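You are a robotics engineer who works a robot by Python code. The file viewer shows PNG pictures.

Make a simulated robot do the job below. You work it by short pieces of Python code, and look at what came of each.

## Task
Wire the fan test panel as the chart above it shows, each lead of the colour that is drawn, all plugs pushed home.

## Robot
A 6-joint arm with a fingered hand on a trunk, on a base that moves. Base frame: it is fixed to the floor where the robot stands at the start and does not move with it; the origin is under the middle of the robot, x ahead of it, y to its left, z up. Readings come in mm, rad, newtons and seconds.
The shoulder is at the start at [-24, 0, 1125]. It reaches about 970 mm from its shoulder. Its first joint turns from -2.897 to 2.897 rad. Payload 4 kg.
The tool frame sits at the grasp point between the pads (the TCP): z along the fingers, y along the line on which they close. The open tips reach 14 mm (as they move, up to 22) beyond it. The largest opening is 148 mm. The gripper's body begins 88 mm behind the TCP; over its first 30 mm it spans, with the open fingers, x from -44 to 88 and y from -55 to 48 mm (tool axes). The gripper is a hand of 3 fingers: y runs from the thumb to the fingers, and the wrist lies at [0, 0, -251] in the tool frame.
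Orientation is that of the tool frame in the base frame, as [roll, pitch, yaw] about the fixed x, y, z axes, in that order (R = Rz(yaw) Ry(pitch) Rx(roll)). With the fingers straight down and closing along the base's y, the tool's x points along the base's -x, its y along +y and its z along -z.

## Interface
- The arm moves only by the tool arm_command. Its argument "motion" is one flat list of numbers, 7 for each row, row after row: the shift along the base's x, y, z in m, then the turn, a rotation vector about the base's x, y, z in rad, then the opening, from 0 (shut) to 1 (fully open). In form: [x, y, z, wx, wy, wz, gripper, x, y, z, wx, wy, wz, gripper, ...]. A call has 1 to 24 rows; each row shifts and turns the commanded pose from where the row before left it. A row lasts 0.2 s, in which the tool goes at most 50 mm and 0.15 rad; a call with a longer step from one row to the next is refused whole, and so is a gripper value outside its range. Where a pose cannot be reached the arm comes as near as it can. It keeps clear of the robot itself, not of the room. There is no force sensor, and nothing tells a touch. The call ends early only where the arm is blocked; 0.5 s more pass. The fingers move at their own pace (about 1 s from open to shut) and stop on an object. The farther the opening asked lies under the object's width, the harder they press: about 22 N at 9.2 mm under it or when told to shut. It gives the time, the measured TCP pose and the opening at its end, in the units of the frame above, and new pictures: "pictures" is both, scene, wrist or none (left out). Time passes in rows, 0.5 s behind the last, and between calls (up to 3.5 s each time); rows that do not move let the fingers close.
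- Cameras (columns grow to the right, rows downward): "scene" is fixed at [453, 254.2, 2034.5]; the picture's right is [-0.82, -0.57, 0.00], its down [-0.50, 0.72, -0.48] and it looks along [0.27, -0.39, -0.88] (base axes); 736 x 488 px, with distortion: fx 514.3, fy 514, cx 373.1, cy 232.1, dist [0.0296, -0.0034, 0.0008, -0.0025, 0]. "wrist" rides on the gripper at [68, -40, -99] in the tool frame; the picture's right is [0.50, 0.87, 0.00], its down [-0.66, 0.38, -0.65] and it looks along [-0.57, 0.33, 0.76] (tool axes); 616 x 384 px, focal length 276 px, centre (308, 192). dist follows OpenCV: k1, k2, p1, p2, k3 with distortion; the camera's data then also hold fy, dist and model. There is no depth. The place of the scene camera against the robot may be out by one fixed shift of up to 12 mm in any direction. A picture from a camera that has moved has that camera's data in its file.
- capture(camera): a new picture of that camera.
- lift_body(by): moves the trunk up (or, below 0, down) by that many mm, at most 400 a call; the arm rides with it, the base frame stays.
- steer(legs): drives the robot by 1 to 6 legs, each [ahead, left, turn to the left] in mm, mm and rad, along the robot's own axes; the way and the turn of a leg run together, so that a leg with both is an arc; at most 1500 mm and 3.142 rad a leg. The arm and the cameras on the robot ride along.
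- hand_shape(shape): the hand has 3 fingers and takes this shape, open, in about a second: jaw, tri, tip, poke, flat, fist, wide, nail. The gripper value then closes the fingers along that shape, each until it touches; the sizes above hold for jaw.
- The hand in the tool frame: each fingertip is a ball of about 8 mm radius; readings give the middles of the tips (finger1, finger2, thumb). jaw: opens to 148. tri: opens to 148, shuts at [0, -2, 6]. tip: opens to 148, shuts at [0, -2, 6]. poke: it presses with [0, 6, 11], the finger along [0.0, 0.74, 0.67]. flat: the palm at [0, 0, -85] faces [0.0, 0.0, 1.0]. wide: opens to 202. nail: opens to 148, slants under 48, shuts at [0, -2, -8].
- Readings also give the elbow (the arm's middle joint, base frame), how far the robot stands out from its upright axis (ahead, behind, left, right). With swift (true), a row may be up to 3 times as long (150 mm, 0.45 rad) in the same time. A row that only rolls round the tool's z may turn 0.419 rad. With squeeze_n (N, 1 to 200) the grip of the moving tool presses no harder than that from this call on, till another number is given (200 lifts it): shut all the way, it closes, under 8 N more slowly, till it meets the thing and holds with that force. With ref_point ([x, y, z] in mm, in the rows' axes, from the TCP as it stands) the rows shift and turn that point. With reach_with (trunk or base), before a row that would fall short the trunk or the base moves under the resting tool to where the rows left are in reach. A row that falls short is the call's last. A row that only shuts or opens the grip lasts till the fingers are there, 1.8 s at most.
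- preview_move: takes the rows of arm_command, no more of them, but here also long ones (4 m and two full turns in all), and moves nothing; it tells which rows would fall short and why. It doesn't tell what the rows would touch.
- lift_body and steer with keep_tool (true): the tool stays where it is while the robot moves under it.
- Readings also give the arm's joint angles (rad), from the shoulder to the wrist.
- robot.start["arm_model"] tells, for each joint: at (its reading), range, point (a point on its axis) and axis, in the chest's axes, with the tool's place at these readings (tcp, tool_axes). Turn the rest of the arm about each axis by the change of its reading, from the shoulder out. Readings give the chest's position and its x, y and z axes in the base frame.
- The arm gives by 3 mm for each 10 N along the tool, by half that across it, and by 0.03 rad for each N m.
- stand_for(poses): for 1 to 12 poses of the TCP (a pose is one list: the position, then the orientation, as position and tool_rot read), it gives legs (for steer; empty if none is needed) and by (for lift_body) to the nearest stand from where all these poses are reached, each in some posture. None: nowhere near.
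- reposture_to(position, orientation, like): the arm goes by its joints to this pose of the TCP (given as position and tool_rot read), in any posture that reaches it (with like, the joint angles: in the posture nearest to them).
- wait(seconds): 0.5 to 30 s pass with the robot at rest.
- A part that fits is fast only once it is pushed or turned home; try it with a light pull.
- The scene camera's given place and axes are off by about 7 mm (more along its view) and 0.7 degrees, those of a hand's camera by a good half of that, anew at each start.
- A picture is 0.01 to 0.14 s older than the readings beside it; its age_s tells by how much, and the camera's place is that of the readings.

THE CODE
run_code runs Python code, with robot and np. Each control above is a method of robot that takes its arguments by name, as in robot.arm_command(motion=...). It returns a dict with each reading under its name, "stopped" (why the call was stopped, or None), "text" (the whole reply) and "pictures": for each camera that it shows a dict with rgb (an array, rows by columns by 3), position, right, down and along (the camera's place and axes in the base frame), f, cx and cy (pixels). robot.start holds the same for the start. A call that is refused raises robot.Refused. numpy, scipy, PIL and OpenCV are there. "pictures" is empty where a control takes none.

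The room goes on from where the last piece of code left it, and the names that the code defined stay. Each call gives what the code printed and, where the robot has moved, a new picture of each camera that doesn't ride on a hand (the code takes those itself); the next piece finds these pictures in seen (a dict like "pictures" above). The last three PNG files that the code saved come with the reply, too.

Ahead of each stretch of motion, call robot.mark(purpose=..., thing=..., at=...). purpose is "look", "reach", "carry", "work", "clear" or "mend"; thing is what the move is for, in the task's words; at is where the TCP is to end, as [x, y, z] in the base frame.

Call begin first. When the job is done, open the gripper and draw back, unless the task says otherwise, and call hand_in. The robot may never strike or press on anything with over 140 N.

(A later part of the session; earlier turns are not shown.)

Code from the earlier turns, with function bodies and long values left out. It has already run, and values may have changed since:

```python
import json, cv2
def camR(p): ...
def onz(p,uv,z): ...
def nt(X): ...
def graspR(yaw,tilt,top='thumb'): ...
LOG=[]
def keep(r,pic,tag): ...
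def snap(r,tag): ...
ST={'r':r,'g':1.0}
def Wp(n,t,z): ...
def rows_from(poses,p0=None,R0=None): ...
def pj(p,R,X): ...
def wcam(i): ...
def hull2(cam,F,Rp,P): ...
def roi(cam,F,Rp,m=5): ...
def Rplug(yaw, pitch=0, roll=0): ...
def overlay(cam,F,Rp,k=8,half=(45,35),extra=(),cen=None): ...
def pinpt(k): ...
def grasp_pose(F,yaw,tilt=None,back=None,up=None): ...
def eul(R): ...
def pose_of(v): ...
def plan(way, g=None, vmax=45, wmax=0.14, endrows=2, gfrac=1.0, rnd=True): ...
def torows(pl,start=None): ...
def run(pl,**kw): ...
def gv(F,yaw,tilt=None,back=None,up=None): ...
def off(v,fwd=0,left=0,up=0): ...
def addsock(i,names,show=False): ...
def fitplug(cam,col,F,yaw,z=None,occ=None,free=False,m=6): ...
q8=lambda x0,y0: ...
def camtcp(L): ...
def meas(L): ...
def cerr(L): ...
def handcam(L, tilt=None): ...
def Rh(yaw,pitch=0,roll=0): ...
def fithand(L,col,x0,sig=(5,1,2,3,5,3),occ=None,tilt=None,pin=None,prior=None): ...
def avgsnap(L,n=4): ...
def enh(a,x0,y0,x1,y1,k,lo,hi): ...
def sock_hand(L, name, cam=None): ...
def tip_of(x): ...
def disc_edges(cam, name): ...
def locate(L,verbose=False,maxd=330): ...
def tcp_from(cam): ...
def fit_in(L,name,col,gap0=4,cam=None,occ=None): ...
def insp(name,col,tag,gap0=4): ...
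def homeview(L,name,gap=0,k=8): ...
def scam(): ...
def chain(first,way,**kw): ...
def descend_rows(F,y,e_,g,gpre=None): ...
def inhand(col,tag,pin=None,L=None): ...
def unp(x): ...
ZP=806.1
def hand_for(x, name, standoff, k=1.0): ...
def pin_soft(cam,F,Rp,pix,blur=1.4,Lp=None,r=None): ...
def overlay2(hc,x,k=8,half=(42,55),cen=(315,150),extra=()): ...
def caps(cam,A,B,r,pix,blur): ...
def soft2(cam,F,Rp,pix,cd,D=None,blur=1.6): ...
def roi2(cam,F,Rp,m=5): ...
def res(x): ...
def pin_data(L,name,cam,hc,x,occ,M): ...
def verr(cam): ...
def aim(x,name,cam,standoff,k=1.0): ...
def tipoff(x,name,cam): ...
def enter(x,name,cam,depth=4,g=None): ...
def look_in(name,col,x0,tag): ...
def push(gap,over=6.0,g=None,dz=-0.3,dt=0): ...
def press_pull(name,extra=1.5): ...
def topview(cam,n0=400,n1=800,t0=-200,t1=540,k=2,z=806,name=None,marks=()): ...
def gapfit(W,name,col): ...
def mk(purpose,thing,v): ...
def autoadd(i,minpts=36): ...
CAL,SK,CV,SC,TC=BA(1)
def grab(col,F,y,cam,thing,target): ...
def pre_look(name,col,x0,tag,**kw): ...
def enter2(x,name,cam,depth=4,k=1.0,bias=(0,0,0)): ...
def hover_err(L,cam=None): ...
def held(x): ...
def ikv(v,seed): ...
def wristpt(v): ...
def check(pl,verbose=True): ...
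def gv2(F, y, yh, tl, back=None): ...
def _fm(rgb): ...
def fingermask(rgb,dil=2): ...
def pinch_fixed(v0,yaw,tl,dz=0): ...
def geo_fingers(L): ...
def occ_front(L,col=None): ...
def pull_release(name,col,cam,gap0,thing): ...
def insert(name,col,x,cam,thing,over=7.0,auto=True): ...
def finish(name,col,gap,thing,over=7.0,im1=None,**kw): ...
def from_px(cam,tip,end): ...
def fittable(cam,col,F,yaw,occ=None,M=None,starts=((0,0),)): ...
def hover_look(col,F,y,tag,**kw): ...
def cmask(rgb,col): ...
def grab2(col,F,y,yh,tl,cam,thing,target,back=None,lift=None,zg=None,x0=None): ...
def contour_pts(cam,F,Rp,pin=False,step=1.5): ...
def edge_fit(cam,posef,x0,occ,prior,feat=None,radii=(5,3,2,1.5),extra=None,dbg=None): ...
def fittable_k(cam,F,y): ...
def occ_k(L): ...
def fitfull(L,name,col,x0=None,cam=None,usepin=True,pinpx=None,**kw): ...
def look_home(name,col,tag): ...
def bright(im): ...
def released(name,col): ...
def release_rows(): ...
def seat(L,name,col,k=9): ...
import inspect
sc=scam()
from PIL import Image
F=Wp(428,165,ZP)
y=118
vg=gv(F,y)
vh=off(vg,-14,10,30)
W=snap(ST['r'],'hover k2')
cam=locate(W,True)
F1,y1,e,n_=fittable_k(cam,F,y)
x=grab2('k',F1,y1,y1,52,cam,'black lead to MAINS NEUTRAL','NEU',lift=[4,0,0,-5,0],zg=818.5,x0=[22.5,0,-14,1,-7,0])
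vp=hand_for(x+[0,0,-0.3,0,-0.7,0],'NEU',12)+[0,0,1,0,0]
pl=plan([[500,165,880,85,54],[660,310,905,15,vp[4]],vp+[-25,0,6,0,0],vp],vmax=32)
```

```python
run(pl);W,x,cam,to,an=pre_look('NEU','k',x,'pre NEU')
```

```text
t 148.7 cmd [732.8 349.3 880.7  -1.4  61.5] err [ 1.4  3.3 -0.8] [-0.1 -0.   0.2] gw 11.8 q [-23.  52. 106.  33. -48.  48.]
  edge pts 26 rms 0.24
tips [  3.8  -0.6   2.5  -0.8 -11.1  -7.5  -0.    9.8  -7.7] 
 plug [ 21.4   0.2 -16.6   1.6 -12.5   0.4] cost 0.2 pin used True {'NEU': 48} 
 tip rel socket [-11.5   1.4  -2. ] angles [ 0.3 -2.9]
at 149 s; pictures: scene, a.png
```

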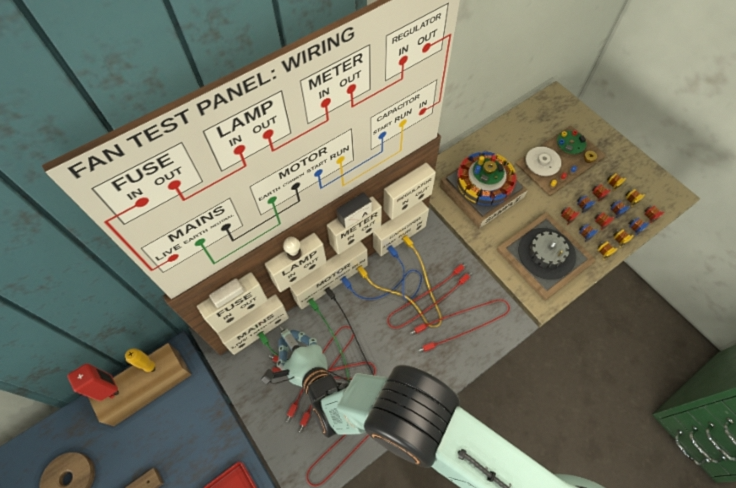

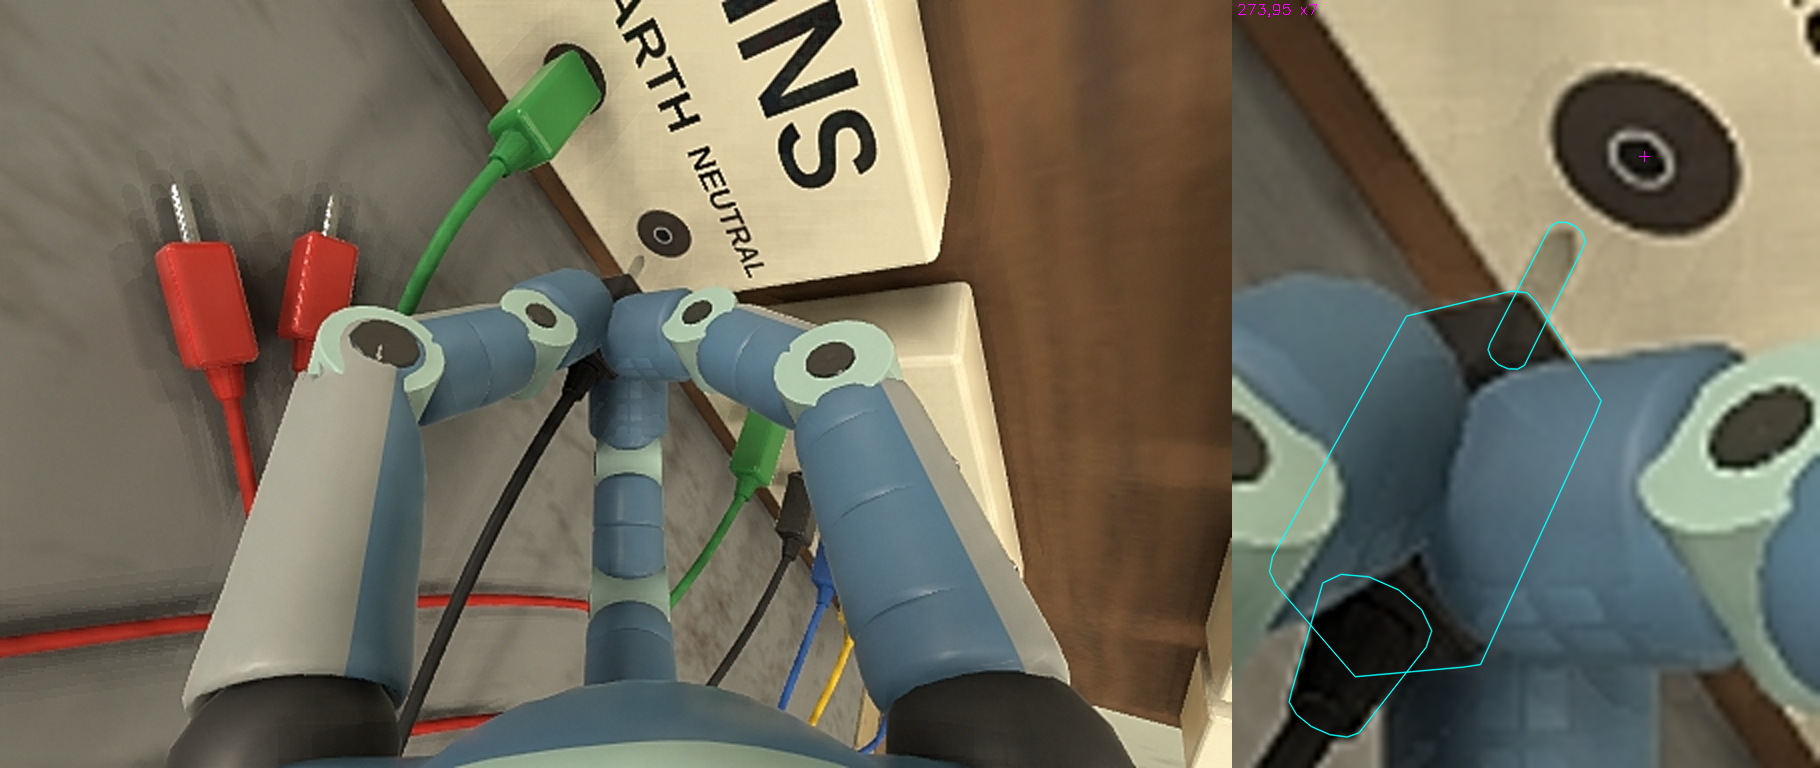

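```python
ok,x,cam,Fw=insert('NEU','k',x,cam,'black plug in MAINS NEUTRAL');print(ok)
```

```text
t 150.0 cmd [747.9 348.1 880.7  -1.6  64.5] err [ 0.9  1.8 -0.5] [ 0.   0.2 -0.2] gw 12.3 q [-23.  54. 103.  32. -51.  48.]
  edge pts 22 rms 0.38
tips [  1.1  -0.1   1.8   1.3 -12.5  -7.9  -0.    9.8  -7.7] 
 plug [ 21.   -0.1 -17.3   1.4 -14.1  -0.2] front rel socket [-10.8  -0.3  -0.3] angles [-0.3 -1.7] defl [ 0.4  1.2 -0.1] cost 0.4
t 151.9 cmd [765.7 348.1 879.   -1.6  64.5] err [-5.9  2.8  0.7] [ 0.   0.4 -0.1] gw 12.6 q [-22.  55. 101.  32. -49.  47.]
push NEU tips [  0.9  -0.5   1.    0.8 -11.9  -7.4  -0.    9.8  -7.7] gap -0.6 angles [-0.   0.1 -0.1] 10 defl [-5.3  1.   1.4] tcp-socket [-22.8   0.3  12. ]
t 152.8 cmd [757.9 348.1 881.2  -1.6  64.5] err [ 0.5  1.7 -1.1] [ 0.1  0.1 -0.2] gw 12.1 q [-22.  55. 101.  32. -49.  47.]
pull NEU tips [  0.9  -0.5   1.    0.8 -11.9  -7.4  -0.    9.8  -7.7] gap -0.3 angles [ 0. -0.  0.] 8 defl [ 1.5  0.9 -0.7] tcp-socket [-23.9   0.1  12.1]
t 154.3 cmd [741.9 350.1 897.2  -1.6  64.5] err [ 1.4  0.5 -2.1] [ 0.1  0.1 -0.2] gw 23.9 q [-23.  52. 105.  33. -50.  47.]
True
at 154 s; pictures: scene, c.png, a.png, b.png
```

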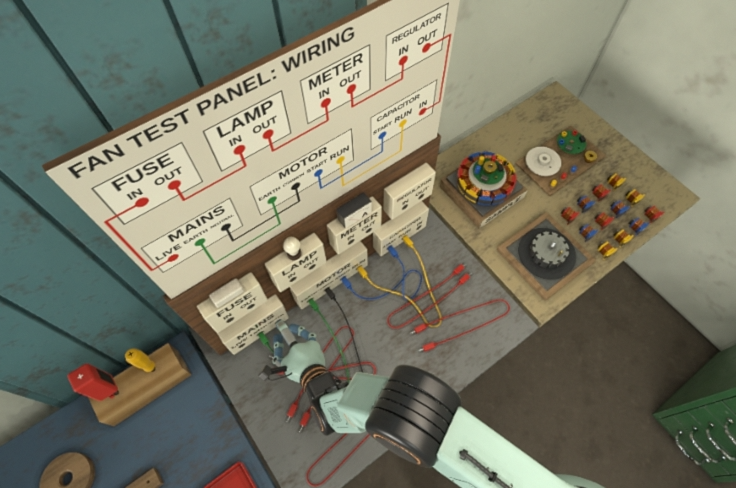

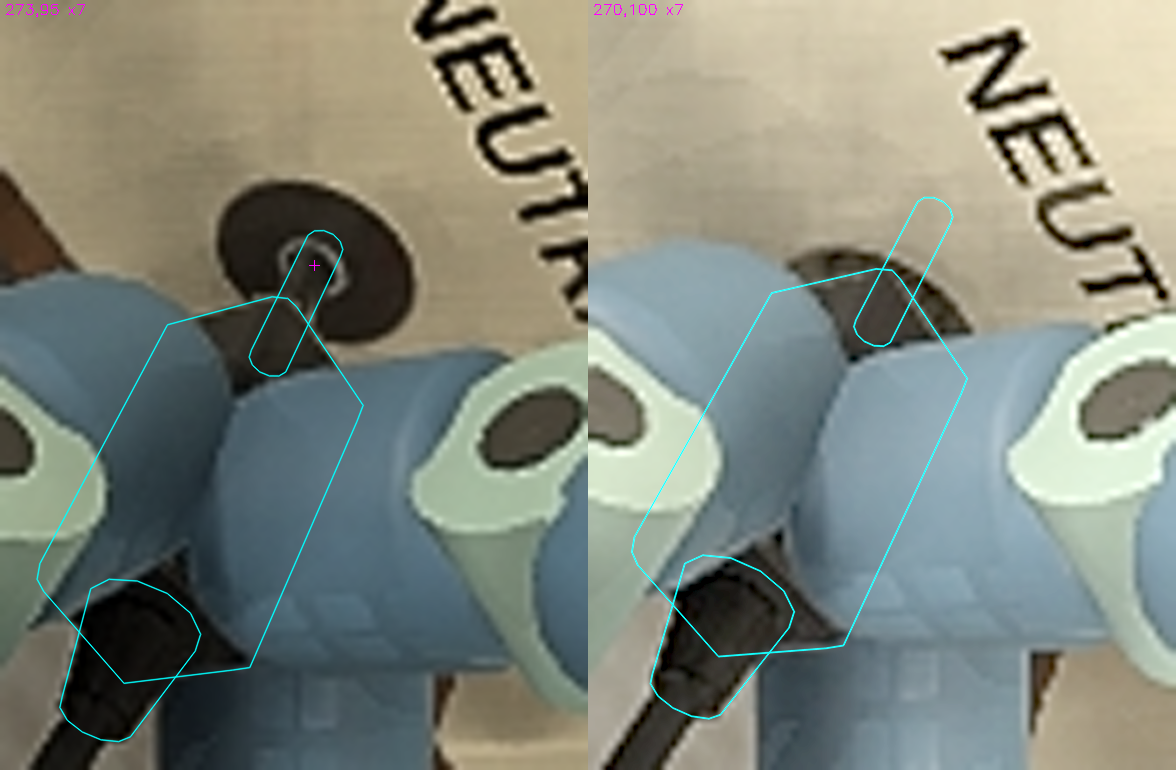

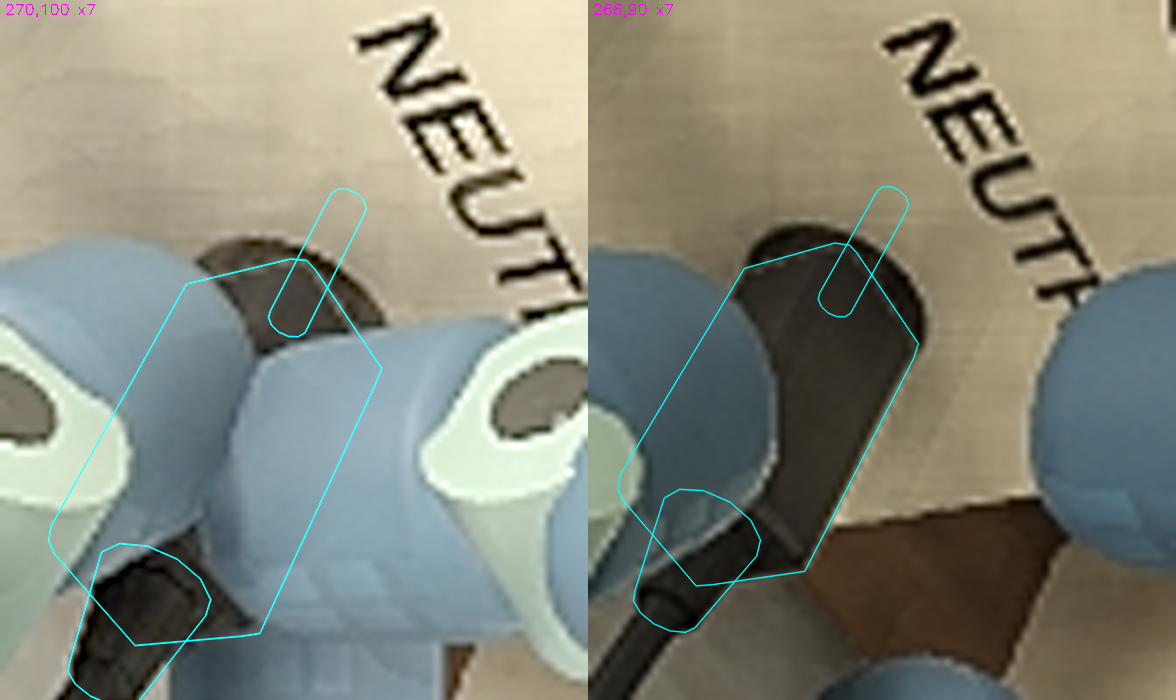

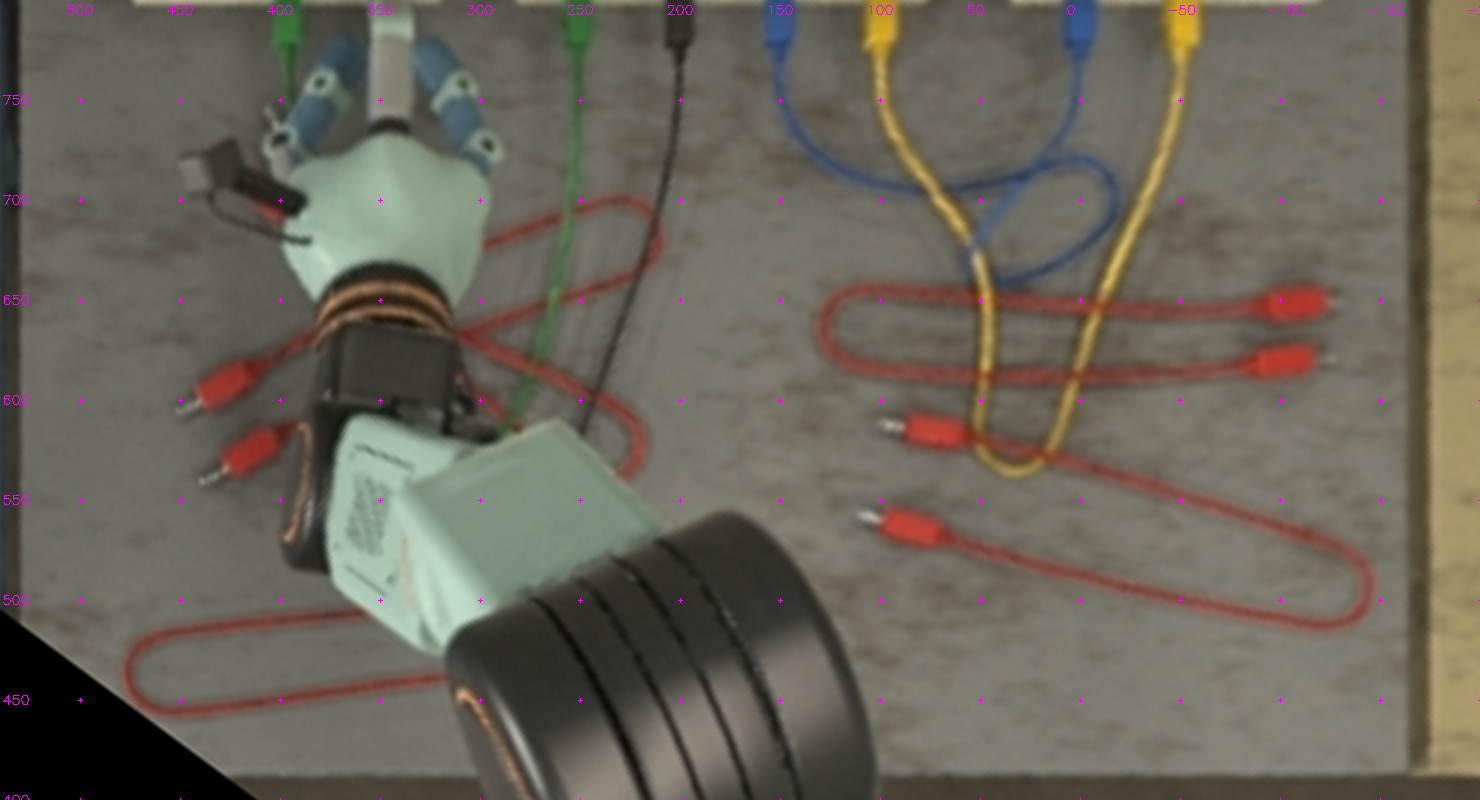

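```python
print(len(LOG),[ (i,L['tag']) for i,L in enumerate(LOG)][-30:])
W=LOG[-1]
Image.fromarray(cv2.resize(W['rgb'],None,fx=2.5,fy=2.5,interpolation=cv2.INTER_CUBIC)).save('a.png')
i=[k for k,L in enumerate(LOG) if L['tag']=='hover k2'][0]
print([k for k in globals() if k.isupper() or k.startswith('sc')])
```

```text
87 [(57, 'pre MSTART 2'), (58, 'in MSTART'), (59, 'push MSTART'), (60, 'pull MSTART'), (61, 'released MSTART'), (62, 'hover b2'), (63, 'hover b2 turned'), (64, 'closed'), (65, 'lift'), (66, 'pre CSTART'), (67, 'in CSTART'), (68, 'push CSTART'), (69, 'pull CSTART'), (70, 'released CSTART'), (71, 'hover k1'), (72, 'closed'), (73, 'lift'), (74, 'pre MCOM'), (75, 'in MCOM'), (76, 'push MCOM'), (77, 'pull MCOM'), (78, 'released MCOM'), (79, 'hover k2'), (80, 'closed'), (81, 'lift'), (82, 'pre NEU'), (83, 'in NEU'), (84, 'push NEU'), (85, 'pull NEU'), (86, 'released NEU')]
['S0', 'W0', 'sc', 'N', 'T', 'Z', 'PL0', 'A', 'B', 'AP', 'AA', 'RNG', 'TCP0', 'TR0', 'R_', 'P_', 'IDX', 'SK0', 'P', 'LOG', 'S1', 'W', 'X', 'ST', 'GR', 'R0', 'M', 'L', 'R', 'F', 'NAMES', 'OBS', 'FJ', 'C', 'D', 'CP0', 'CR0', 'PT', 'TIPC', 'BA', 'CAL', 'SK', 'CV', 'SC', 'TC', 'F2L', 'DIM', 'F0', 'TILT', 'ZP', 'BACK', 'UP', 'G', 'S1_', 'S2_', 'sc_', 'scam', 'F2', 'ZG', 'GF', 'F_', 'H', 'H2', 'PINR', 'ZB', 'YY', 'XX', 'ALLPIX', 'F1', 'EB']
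at 154 s; pictures: a.png
```

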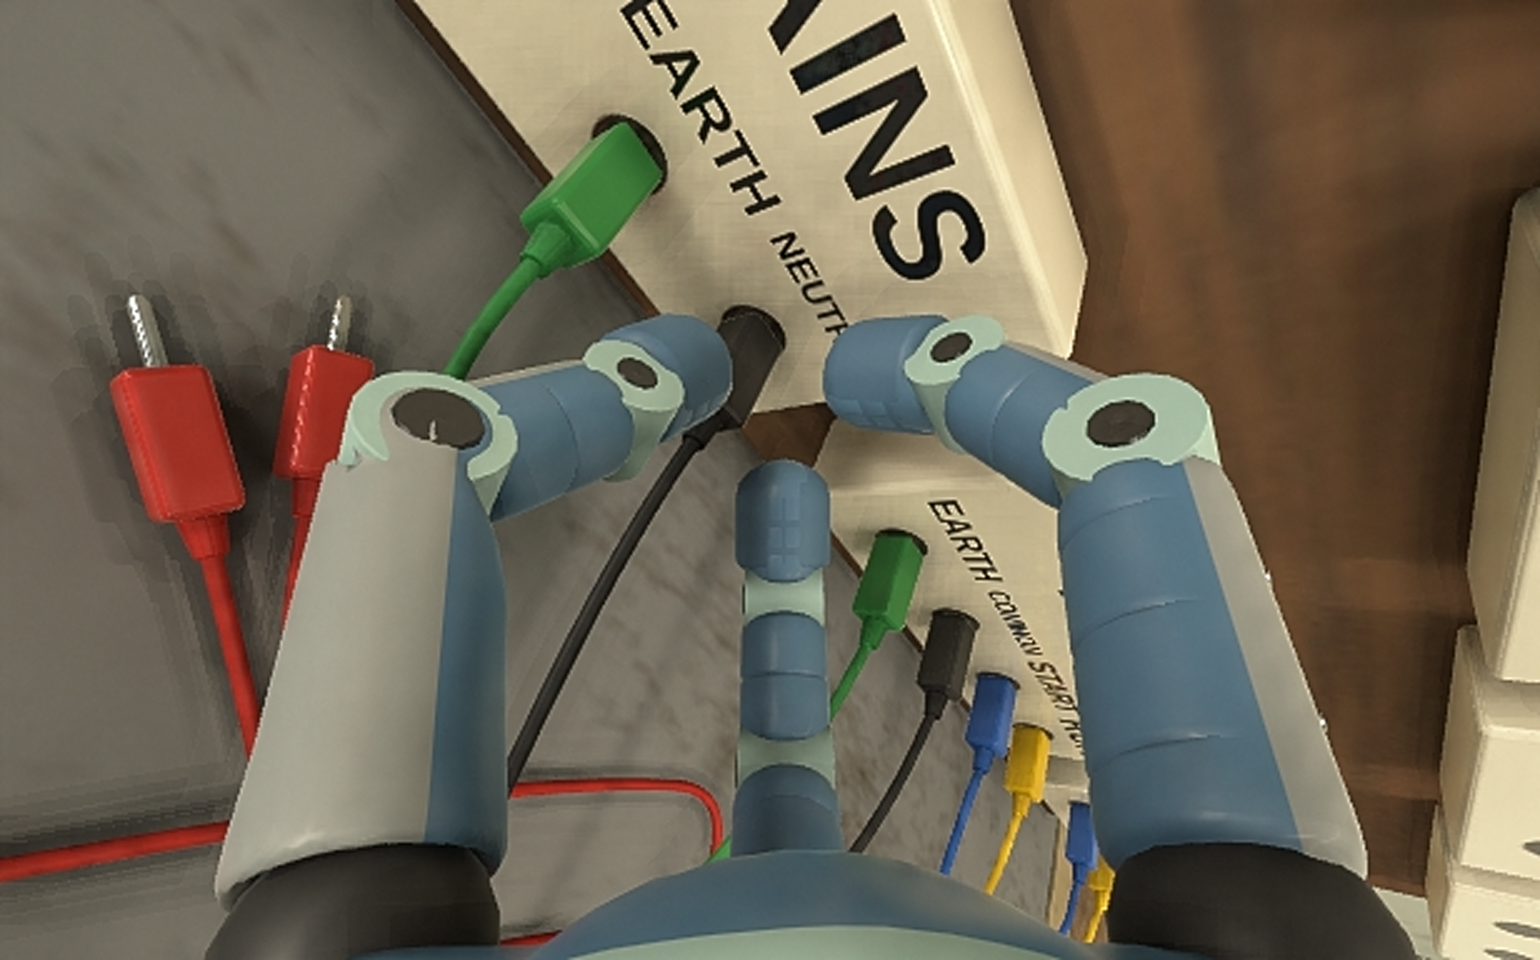

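```python
cam=locate(LOG[86],True)
FC2,yC2,e=fittable(cam,'r',Wp(712,418,ZP),50);print('C2',nt(FC2),yC2,e)
cam82=locate(LOG[82],True)
FC1,yC1,e=fittable(cam82,'r',Wp(738,402,ZP),32);print('C1',nt(FC1),yC1,e)
F_,y_,e=fittable(cam82,'r',Wp(712,418,ZP),50);print('C2',nt(F_),y_,e)
Image.fromarray(np.hstack([overlay(cam,FC2,Rplug(yC2),k=6,half=(55,60)),overlay(cam82,FC1,Rplug(yC1),k=6,half=(55,60))])).save('a.png')
ims=[]
for i in (71,74,79,81):
    c=locate(LOG[i]);ims.append(topview(c,n0=520,n1=780,t0=180,t1=480,k=3,z=803))
Image.fromarray(np.vstack([np.hstack(ims[:2]),np.hstack(ims[2:])])).save('b.png')
```

```text
locate {'NEU': 34, 'MCOM': 36} [-0.4  0.6  0.4] [-0.7 -0.1 -0.8]
C2 [711.5 418.6 806.1] 51.54603135428119 0.086615835414527
  locate {'NEU': 48} [-0.5 -0.8  0.3] [-0.2  0.1 -0.4]
C1 [736.2 400.  806.1] 27.57432003329602 0.31459128020025484
C2 [711.4 418.6 806.1] 51.62296046723998 0.07701148199304901
at 154 s; pictures: a.png, b.png
```

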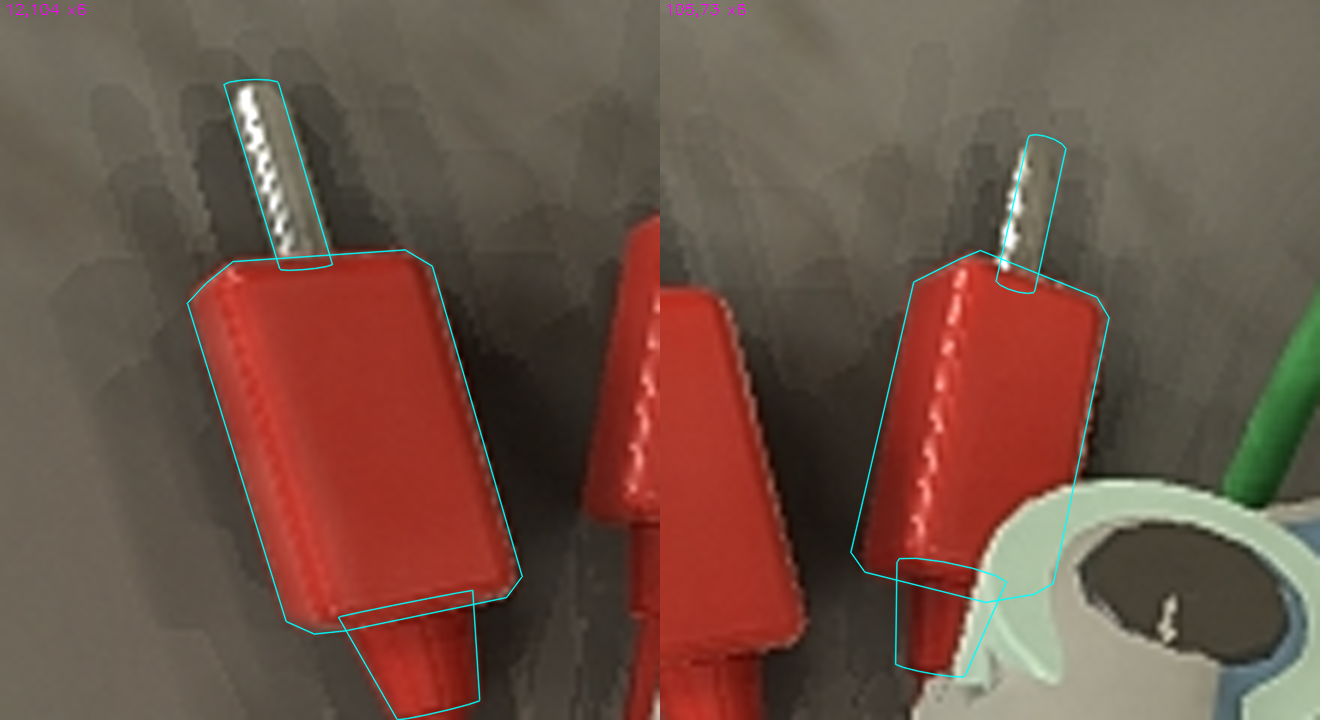

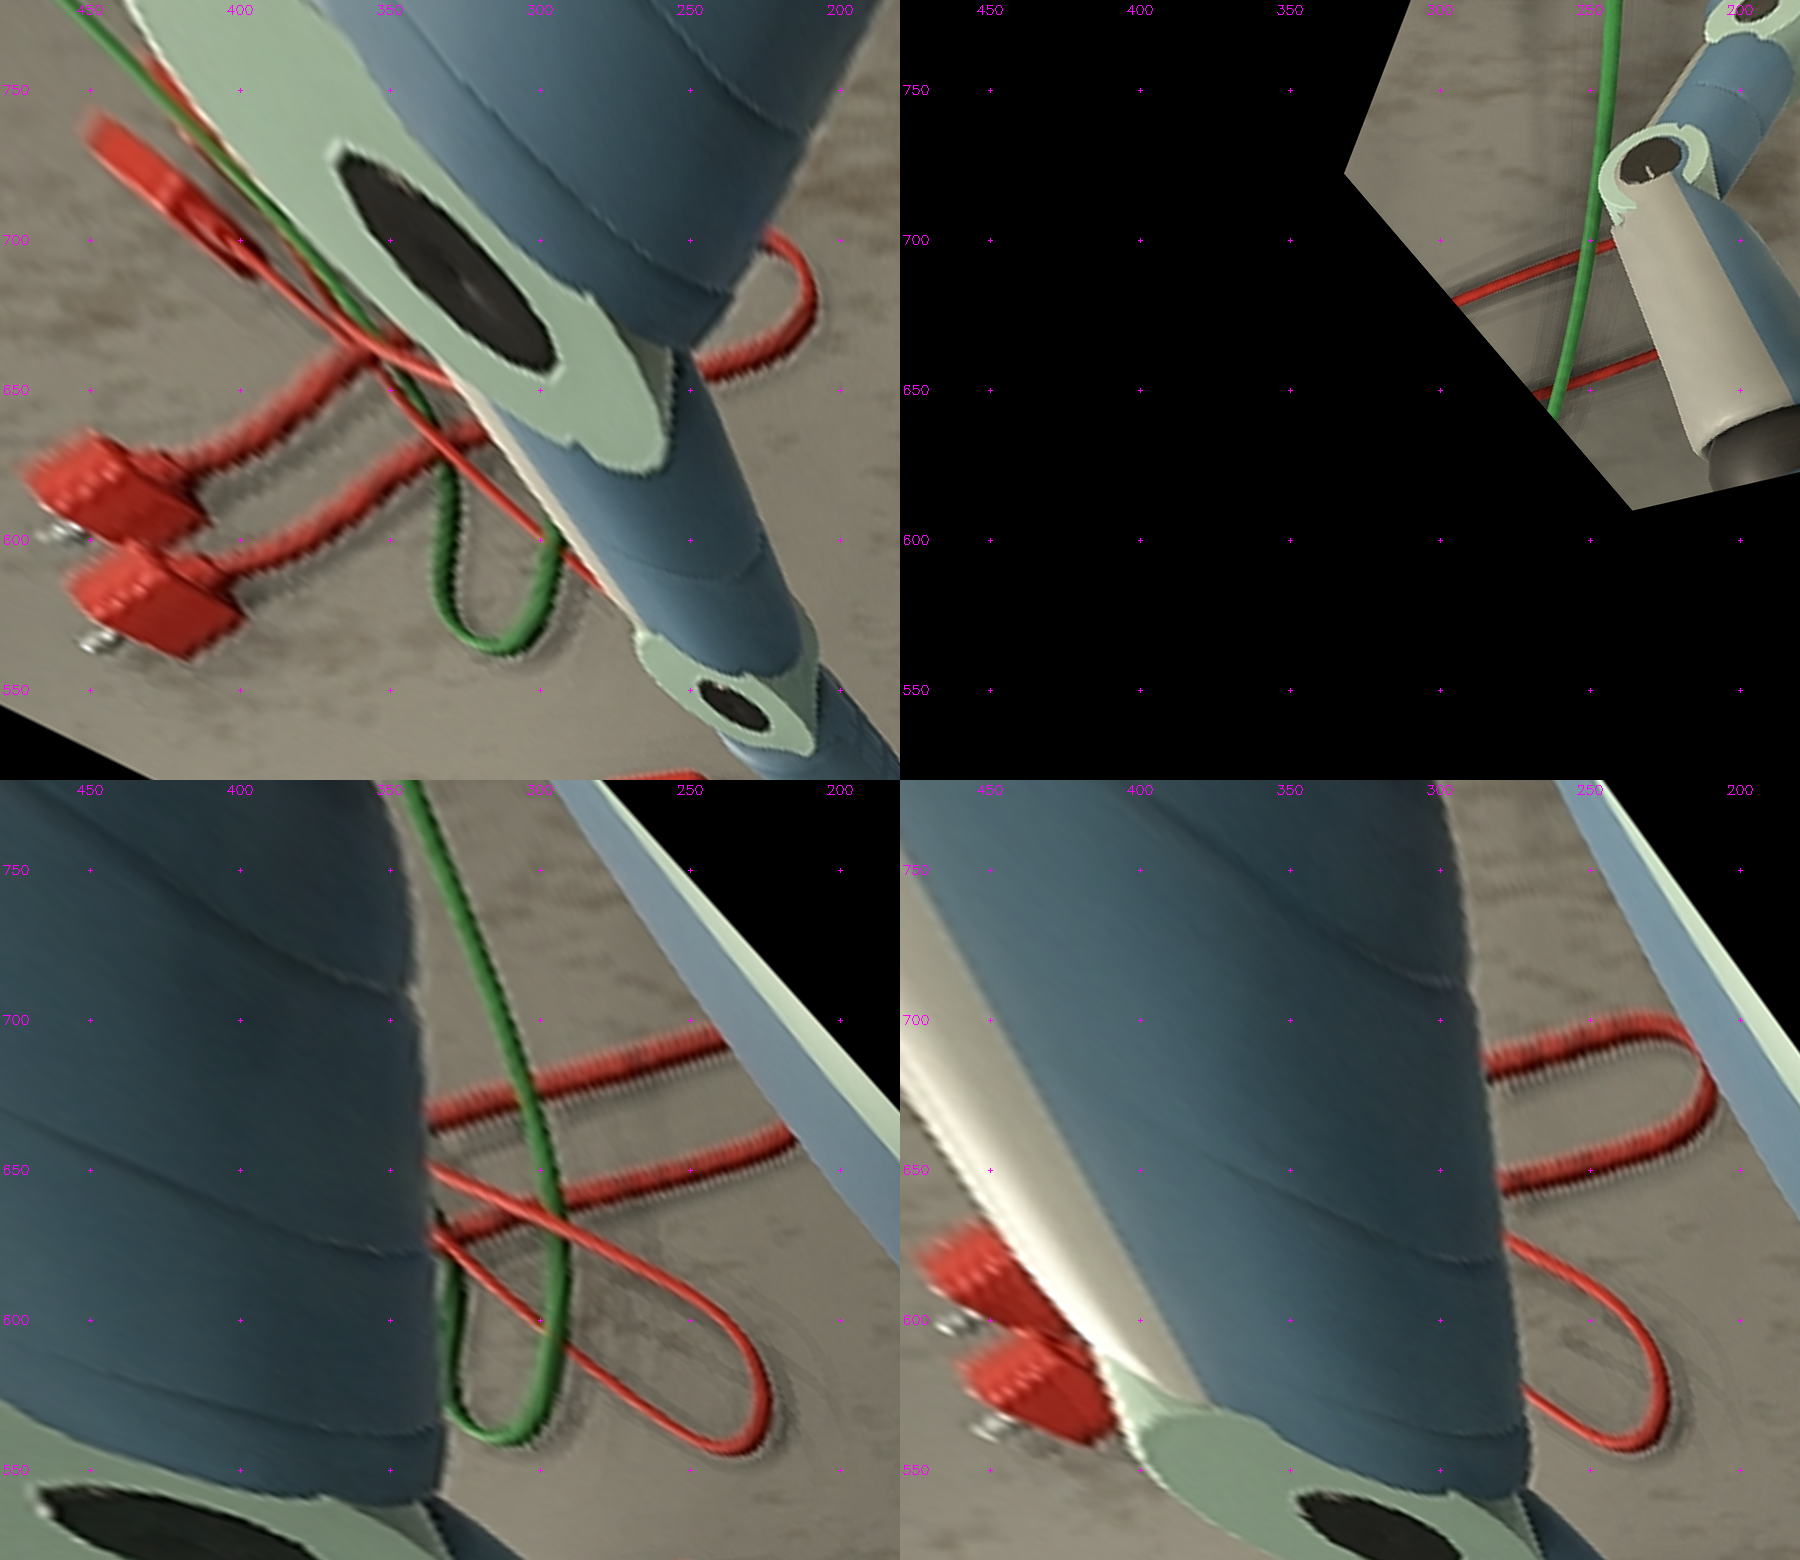

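```python
for i,L in enumerate(LOG[:14]): print(i,L['tag'],list(L.keys()) if i==0 else '',L['tips'].ravel())
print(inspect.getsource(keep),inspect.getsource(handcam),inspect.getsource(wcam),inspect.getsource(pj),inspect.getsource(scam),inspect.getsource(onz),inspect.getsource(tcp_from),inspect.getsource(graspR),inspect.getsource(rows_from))
Image.fromarray(np.vstack([np.hstack([LOG[0]['rgb'],LOG[1]['rgb']]),np.hstack([LOG[2]['rgb'],LOG[3]['rgb']])])).save('a.png')
```

```text
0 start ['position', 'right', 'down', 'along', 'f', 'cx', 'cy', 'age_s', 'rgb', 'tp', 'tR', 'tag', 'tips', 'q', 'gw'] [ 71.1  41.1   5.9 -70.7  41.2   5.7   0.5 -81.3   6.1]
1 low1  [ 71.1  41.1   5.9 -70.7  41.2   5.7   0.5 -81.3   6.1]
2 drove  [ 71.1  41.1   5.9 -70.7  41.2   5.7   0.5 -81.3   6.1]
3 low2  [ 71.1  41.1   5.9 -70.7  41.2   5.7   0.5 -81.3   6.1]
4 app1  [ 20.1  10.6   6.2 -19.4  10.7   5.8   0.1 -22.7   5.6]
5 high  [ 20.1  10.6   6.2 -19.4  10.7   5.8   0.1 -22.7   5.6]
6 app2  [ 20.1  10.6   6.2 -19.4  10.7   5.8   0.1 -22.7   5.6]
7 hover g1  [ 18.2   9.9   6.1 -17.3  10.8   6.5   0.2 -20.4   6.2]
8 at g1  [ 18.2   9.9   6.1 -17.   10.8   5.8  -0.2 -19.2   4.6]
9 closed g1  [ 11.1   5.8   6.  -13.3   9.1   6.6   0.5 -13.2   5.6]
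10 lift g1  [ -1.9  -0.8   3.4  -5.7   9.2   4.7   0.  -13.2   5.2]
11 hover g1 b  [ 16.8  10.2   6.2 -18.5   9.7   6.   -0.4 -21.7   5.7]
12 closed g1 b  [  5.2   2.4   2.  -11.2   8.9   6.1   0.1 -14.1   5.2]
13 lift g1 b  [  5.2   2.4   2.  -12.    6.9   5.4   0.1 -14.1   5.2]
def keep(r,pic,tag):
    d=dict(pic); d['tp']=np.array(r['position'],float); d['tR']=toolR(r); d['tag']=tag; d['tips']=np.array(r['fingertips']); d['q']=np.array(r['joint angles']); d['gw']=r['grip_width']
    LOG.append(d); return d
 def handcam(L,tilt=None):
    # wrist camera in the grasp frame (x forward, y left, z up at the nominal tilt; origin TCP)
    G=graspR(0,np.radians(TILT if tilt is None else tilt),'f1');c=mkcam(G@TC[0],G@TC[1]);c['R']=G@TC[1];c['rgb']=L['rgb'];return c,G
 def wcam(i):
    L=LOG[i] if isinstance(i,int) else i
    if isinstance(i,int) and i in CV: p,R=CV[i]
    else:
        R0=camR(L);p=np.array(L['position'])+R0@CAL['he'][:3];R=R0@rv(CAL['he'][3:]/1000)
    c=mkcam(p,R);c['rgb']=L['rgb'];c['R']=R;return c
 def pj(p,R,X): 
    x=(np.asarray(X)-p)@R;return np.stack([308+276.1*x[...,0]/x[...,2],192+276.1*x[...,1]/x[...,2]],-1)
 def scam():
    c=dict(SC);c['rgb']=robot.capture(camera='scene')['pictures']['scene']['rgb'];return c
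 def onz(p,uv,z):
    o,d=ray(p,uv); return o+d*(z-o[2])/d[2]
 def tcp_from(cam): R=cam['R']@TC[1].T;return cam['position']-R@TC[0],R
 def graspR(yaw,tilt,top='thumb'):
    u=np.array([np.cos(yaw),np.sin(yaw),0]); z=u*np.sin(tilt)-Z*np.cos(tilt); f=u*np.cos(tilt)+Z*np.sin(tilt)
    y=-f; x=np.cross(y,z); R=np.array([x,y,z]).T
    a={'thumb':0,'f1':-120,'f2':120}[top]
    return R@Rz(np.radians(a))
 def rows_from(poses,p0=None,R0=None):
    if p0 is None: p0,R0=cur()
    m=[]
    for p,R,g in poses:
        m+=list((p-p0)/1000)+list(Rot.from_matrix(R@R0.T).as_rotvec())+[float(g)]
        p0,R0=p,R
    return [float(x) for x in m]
at 154 s; pictures: a.png
```

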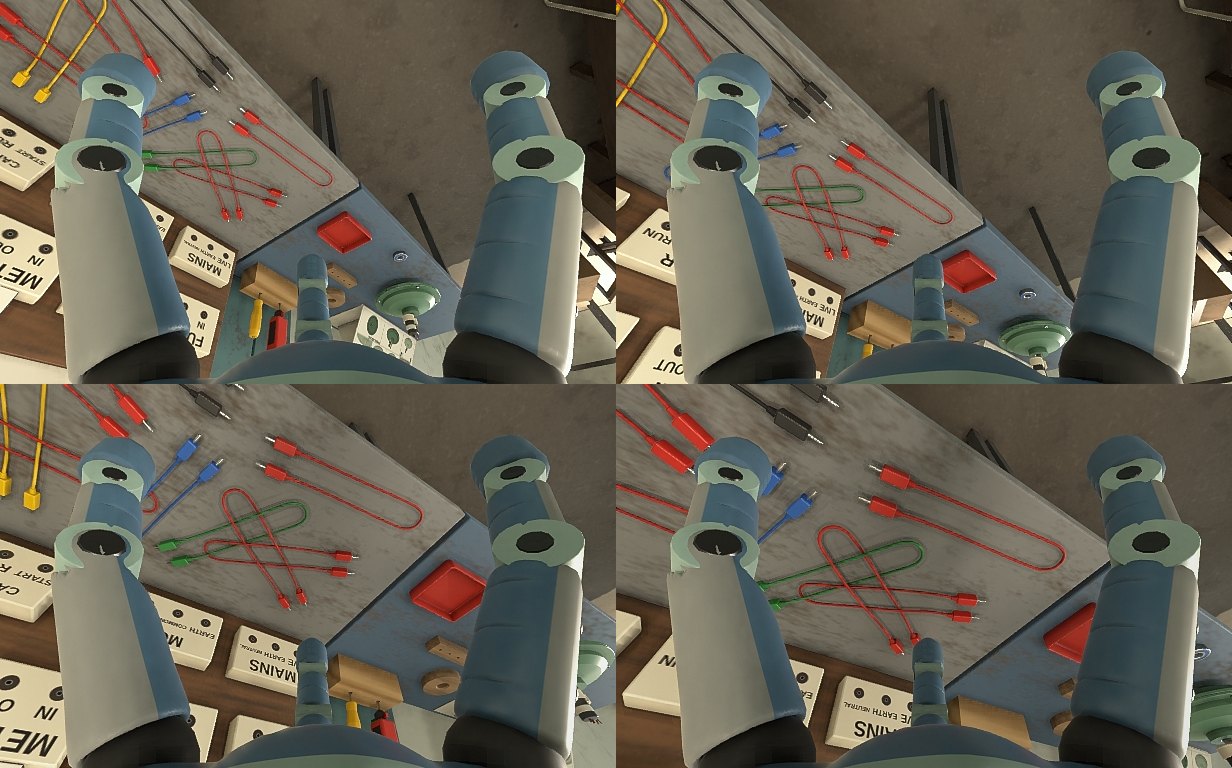

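```python
def hub(px,ang,w):
    e=np.array([np.cos(np.radians(ang)),np.sin(np.radians(ang)),0]);nrm=np.array([-e[1],e[0],0]);nrm*=np.sign(nrm@TC[0])
    d=TC[1]@np.r_[(np.array(px)-[308,192])/276.1,1];s=(w-TC[0]@nrm)/(d@nrm);X=TC[0]+s*d;return np.array([X@e,X[2]])
for tag,p2,p1 in [('148',(535,158),(512,89)),('25',(448,170),(380,139)),('closed',(415,179),(346,156))]:
    a,b=hub(p2,30,10),hub(p1,30,8.5);print(tag,a,b,np.linalg.norm(a-b))
for tag,p2,p1 in [('148',(101,158),(114,89)),('25',(175,168),(254,149))]:
    a,b=hub(p2,-90,10),hub(p1,-90,8.5);print('thumb',tag,a,b,np.linalg.norm(a-b))
# green cord from two views
from scipy.spatial import cKDTree
def cordpts(cam,col):
    M=cmask(cam['rgb'],col)>0.5
    return np.argwhere(M)[:,::-1]
cams=[locate(LOG[i]) for i in (82,86,71)]
import scipy.ndimage as ndi
DT=[ndi.distance_transform_edt(~(cmask(c['rgb'],'g')>0.5))-ndi.distance_transform_edt((cmask(c['rgb'],'g')>0.5)) for c in cams]
print([ (i,L['tag']) for i,L in enumerate(LOG[:60])])
```

```text
148 [ 66.2 -48.1] [ 77.8 -15.4] 34.71223667907911
25 [ 48.6 -40.9] [34.6 -9.1] 34.68430206473429
closed [ 39.7 -39.2] [20.  -9.8] 35.37964723916908
thumb 148 [ 66.5 -47.5] [ 78.8 -15.5] 34.30487724509219
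thumb 25 [ 51.2 -41.1] [ 31.3 -13.3] 34.18627697043944
[(0, 'start'), (1, 'low1'), (2, 'drove'), (3, 'low2'), (4, 'app1'), (5, 'high'), (6, 'app2'), (7, 'hover g1'), (8, 'at g1'), (9, 'closed g1'), (10, 'lift g1'), (11, 'hover g1 b'), (12, 'closed g1 b'), (13, 'lift g1 b'), (14, 'pre EARTH'), (15, 'pre EARTH 2'), (16, 'mouth EARTH'), (17, 'in EARTH'), (18, 'home EARTH'), (19, 'regrip EARTH'), (20, 'push2 EARTH'), (21, 'wiggle'), (22, 'push3'), (23, 'pull'), (24, 'released EARTH'), (25, 'hover g2'), (26, 'closed g2'), (27, 'lift g2'), (28, 'lift g2 b'), (29, 'pre MEARTH'), (30, 'pre MEARTH 2'), (31, 'pre MEARTH 3'), (32, 'in MEARTH'), (33, 'push MEARTH'), (34, 'push2 MEARTH'), (35, 'pull MEARTH'), (36, 'released MEARTH'), (37, 'hover y1'), (38, 'closed'), (39, 'lift'), (40, 'pre MRUN'), (41, 'in MRUN'), (42, 'push MRUN'), (43, 'pull MRUN'), (44, 'released MRUN'), (45, 'hover y2'), (46, 'closed'), (47, 'lift'), (48, 'pre CRUN'), (49, 'in CRUN'), (50, 'push CRUN'), (51, 'pull CRUN'), (52, 'released CRUN'), (53, 'hover b1'), (54, 'closed b1'), (55, 'lift b1'), (56, 'pre MSTART'), (57, 'pre MSTART 2'), (58, 'in MSTART'), (59, 'push MSTART')]
at 154 s; pictures: none, as the robot has not moved
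```

```python
def sproj(cam,X):
    Xc=(X-np.array(cam['position']))@camR(cam);a,b=Xc[...,0]/Xc[...,2],Xc[...,1]/Xc[...,2]
    if 'dist' in cam:
        k1,k2,p1,p2,_=cam['dist'];r2=a*a+b*b;f_=1+k1*r2+k2*r2*r2;a,b=a*f_+2*p1*a*b+p2*(r2+2*a*a),b*f_+p1*(r2+2*b*b)+2*p2*a*b
    return np.stack([cam['cx']+cam['f']*a,cam['cy']+cam.get('fy',cam['f'])*b],-1)
# scene: green cord as it appears on z=806 plane
app=np.array([[775,396],[755,395],[735,389],[715,380],[700,371],[680,356],[660,343],[640,335]],float)
o=np.array(SC['position']);print(nt(o))
c86=locate(LOG[86]);c71=locate(LOG[71]);c82=locate(LOG[82])
g86=np.array([[527,268],[497,305],[470,345],[455,375]])/2.5
g82=np.array([[497,172],[465,207],[432,255],[408,305]])/2
ims=[]
for c in (c82,c86,c71):
    im=cv2.resize(c['rgb'],None,fx=2,fy=2,interpolation=cv2.INTER_CUBIC)
    for j,a in enumerate(app):
        X0=Wp(a[0],a[1],806);zs=np.arange(800,871,10);Xs=np.array([o+(X0-o)*(z-o[2])/(806-o[2]) for z in zs]);u=pj(c['position'],c['R'],Xs)*2+.5
        for k,p in enumerate(u): cv2.circle(im,(int(p[0]),int(p[1])),2 if k!=5 else 4,(0,255,255),-1)
        cv2.polylines(im,[u.astype(np.int32)],False,(0,255,255),1);cv2.putText(im,str(j),(int(u[-1,0])+4,int(u[-1,1])),0,0.5,(255,0,255),2)
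    ims.append(im)
Image.fromarray(np.hstack([ims[0][:,:800],ims[2][:,600:]])).save('a.png')
```

```text
[ 340.3  393.1 2036.5]
at 154 s; pictures: a.png
```

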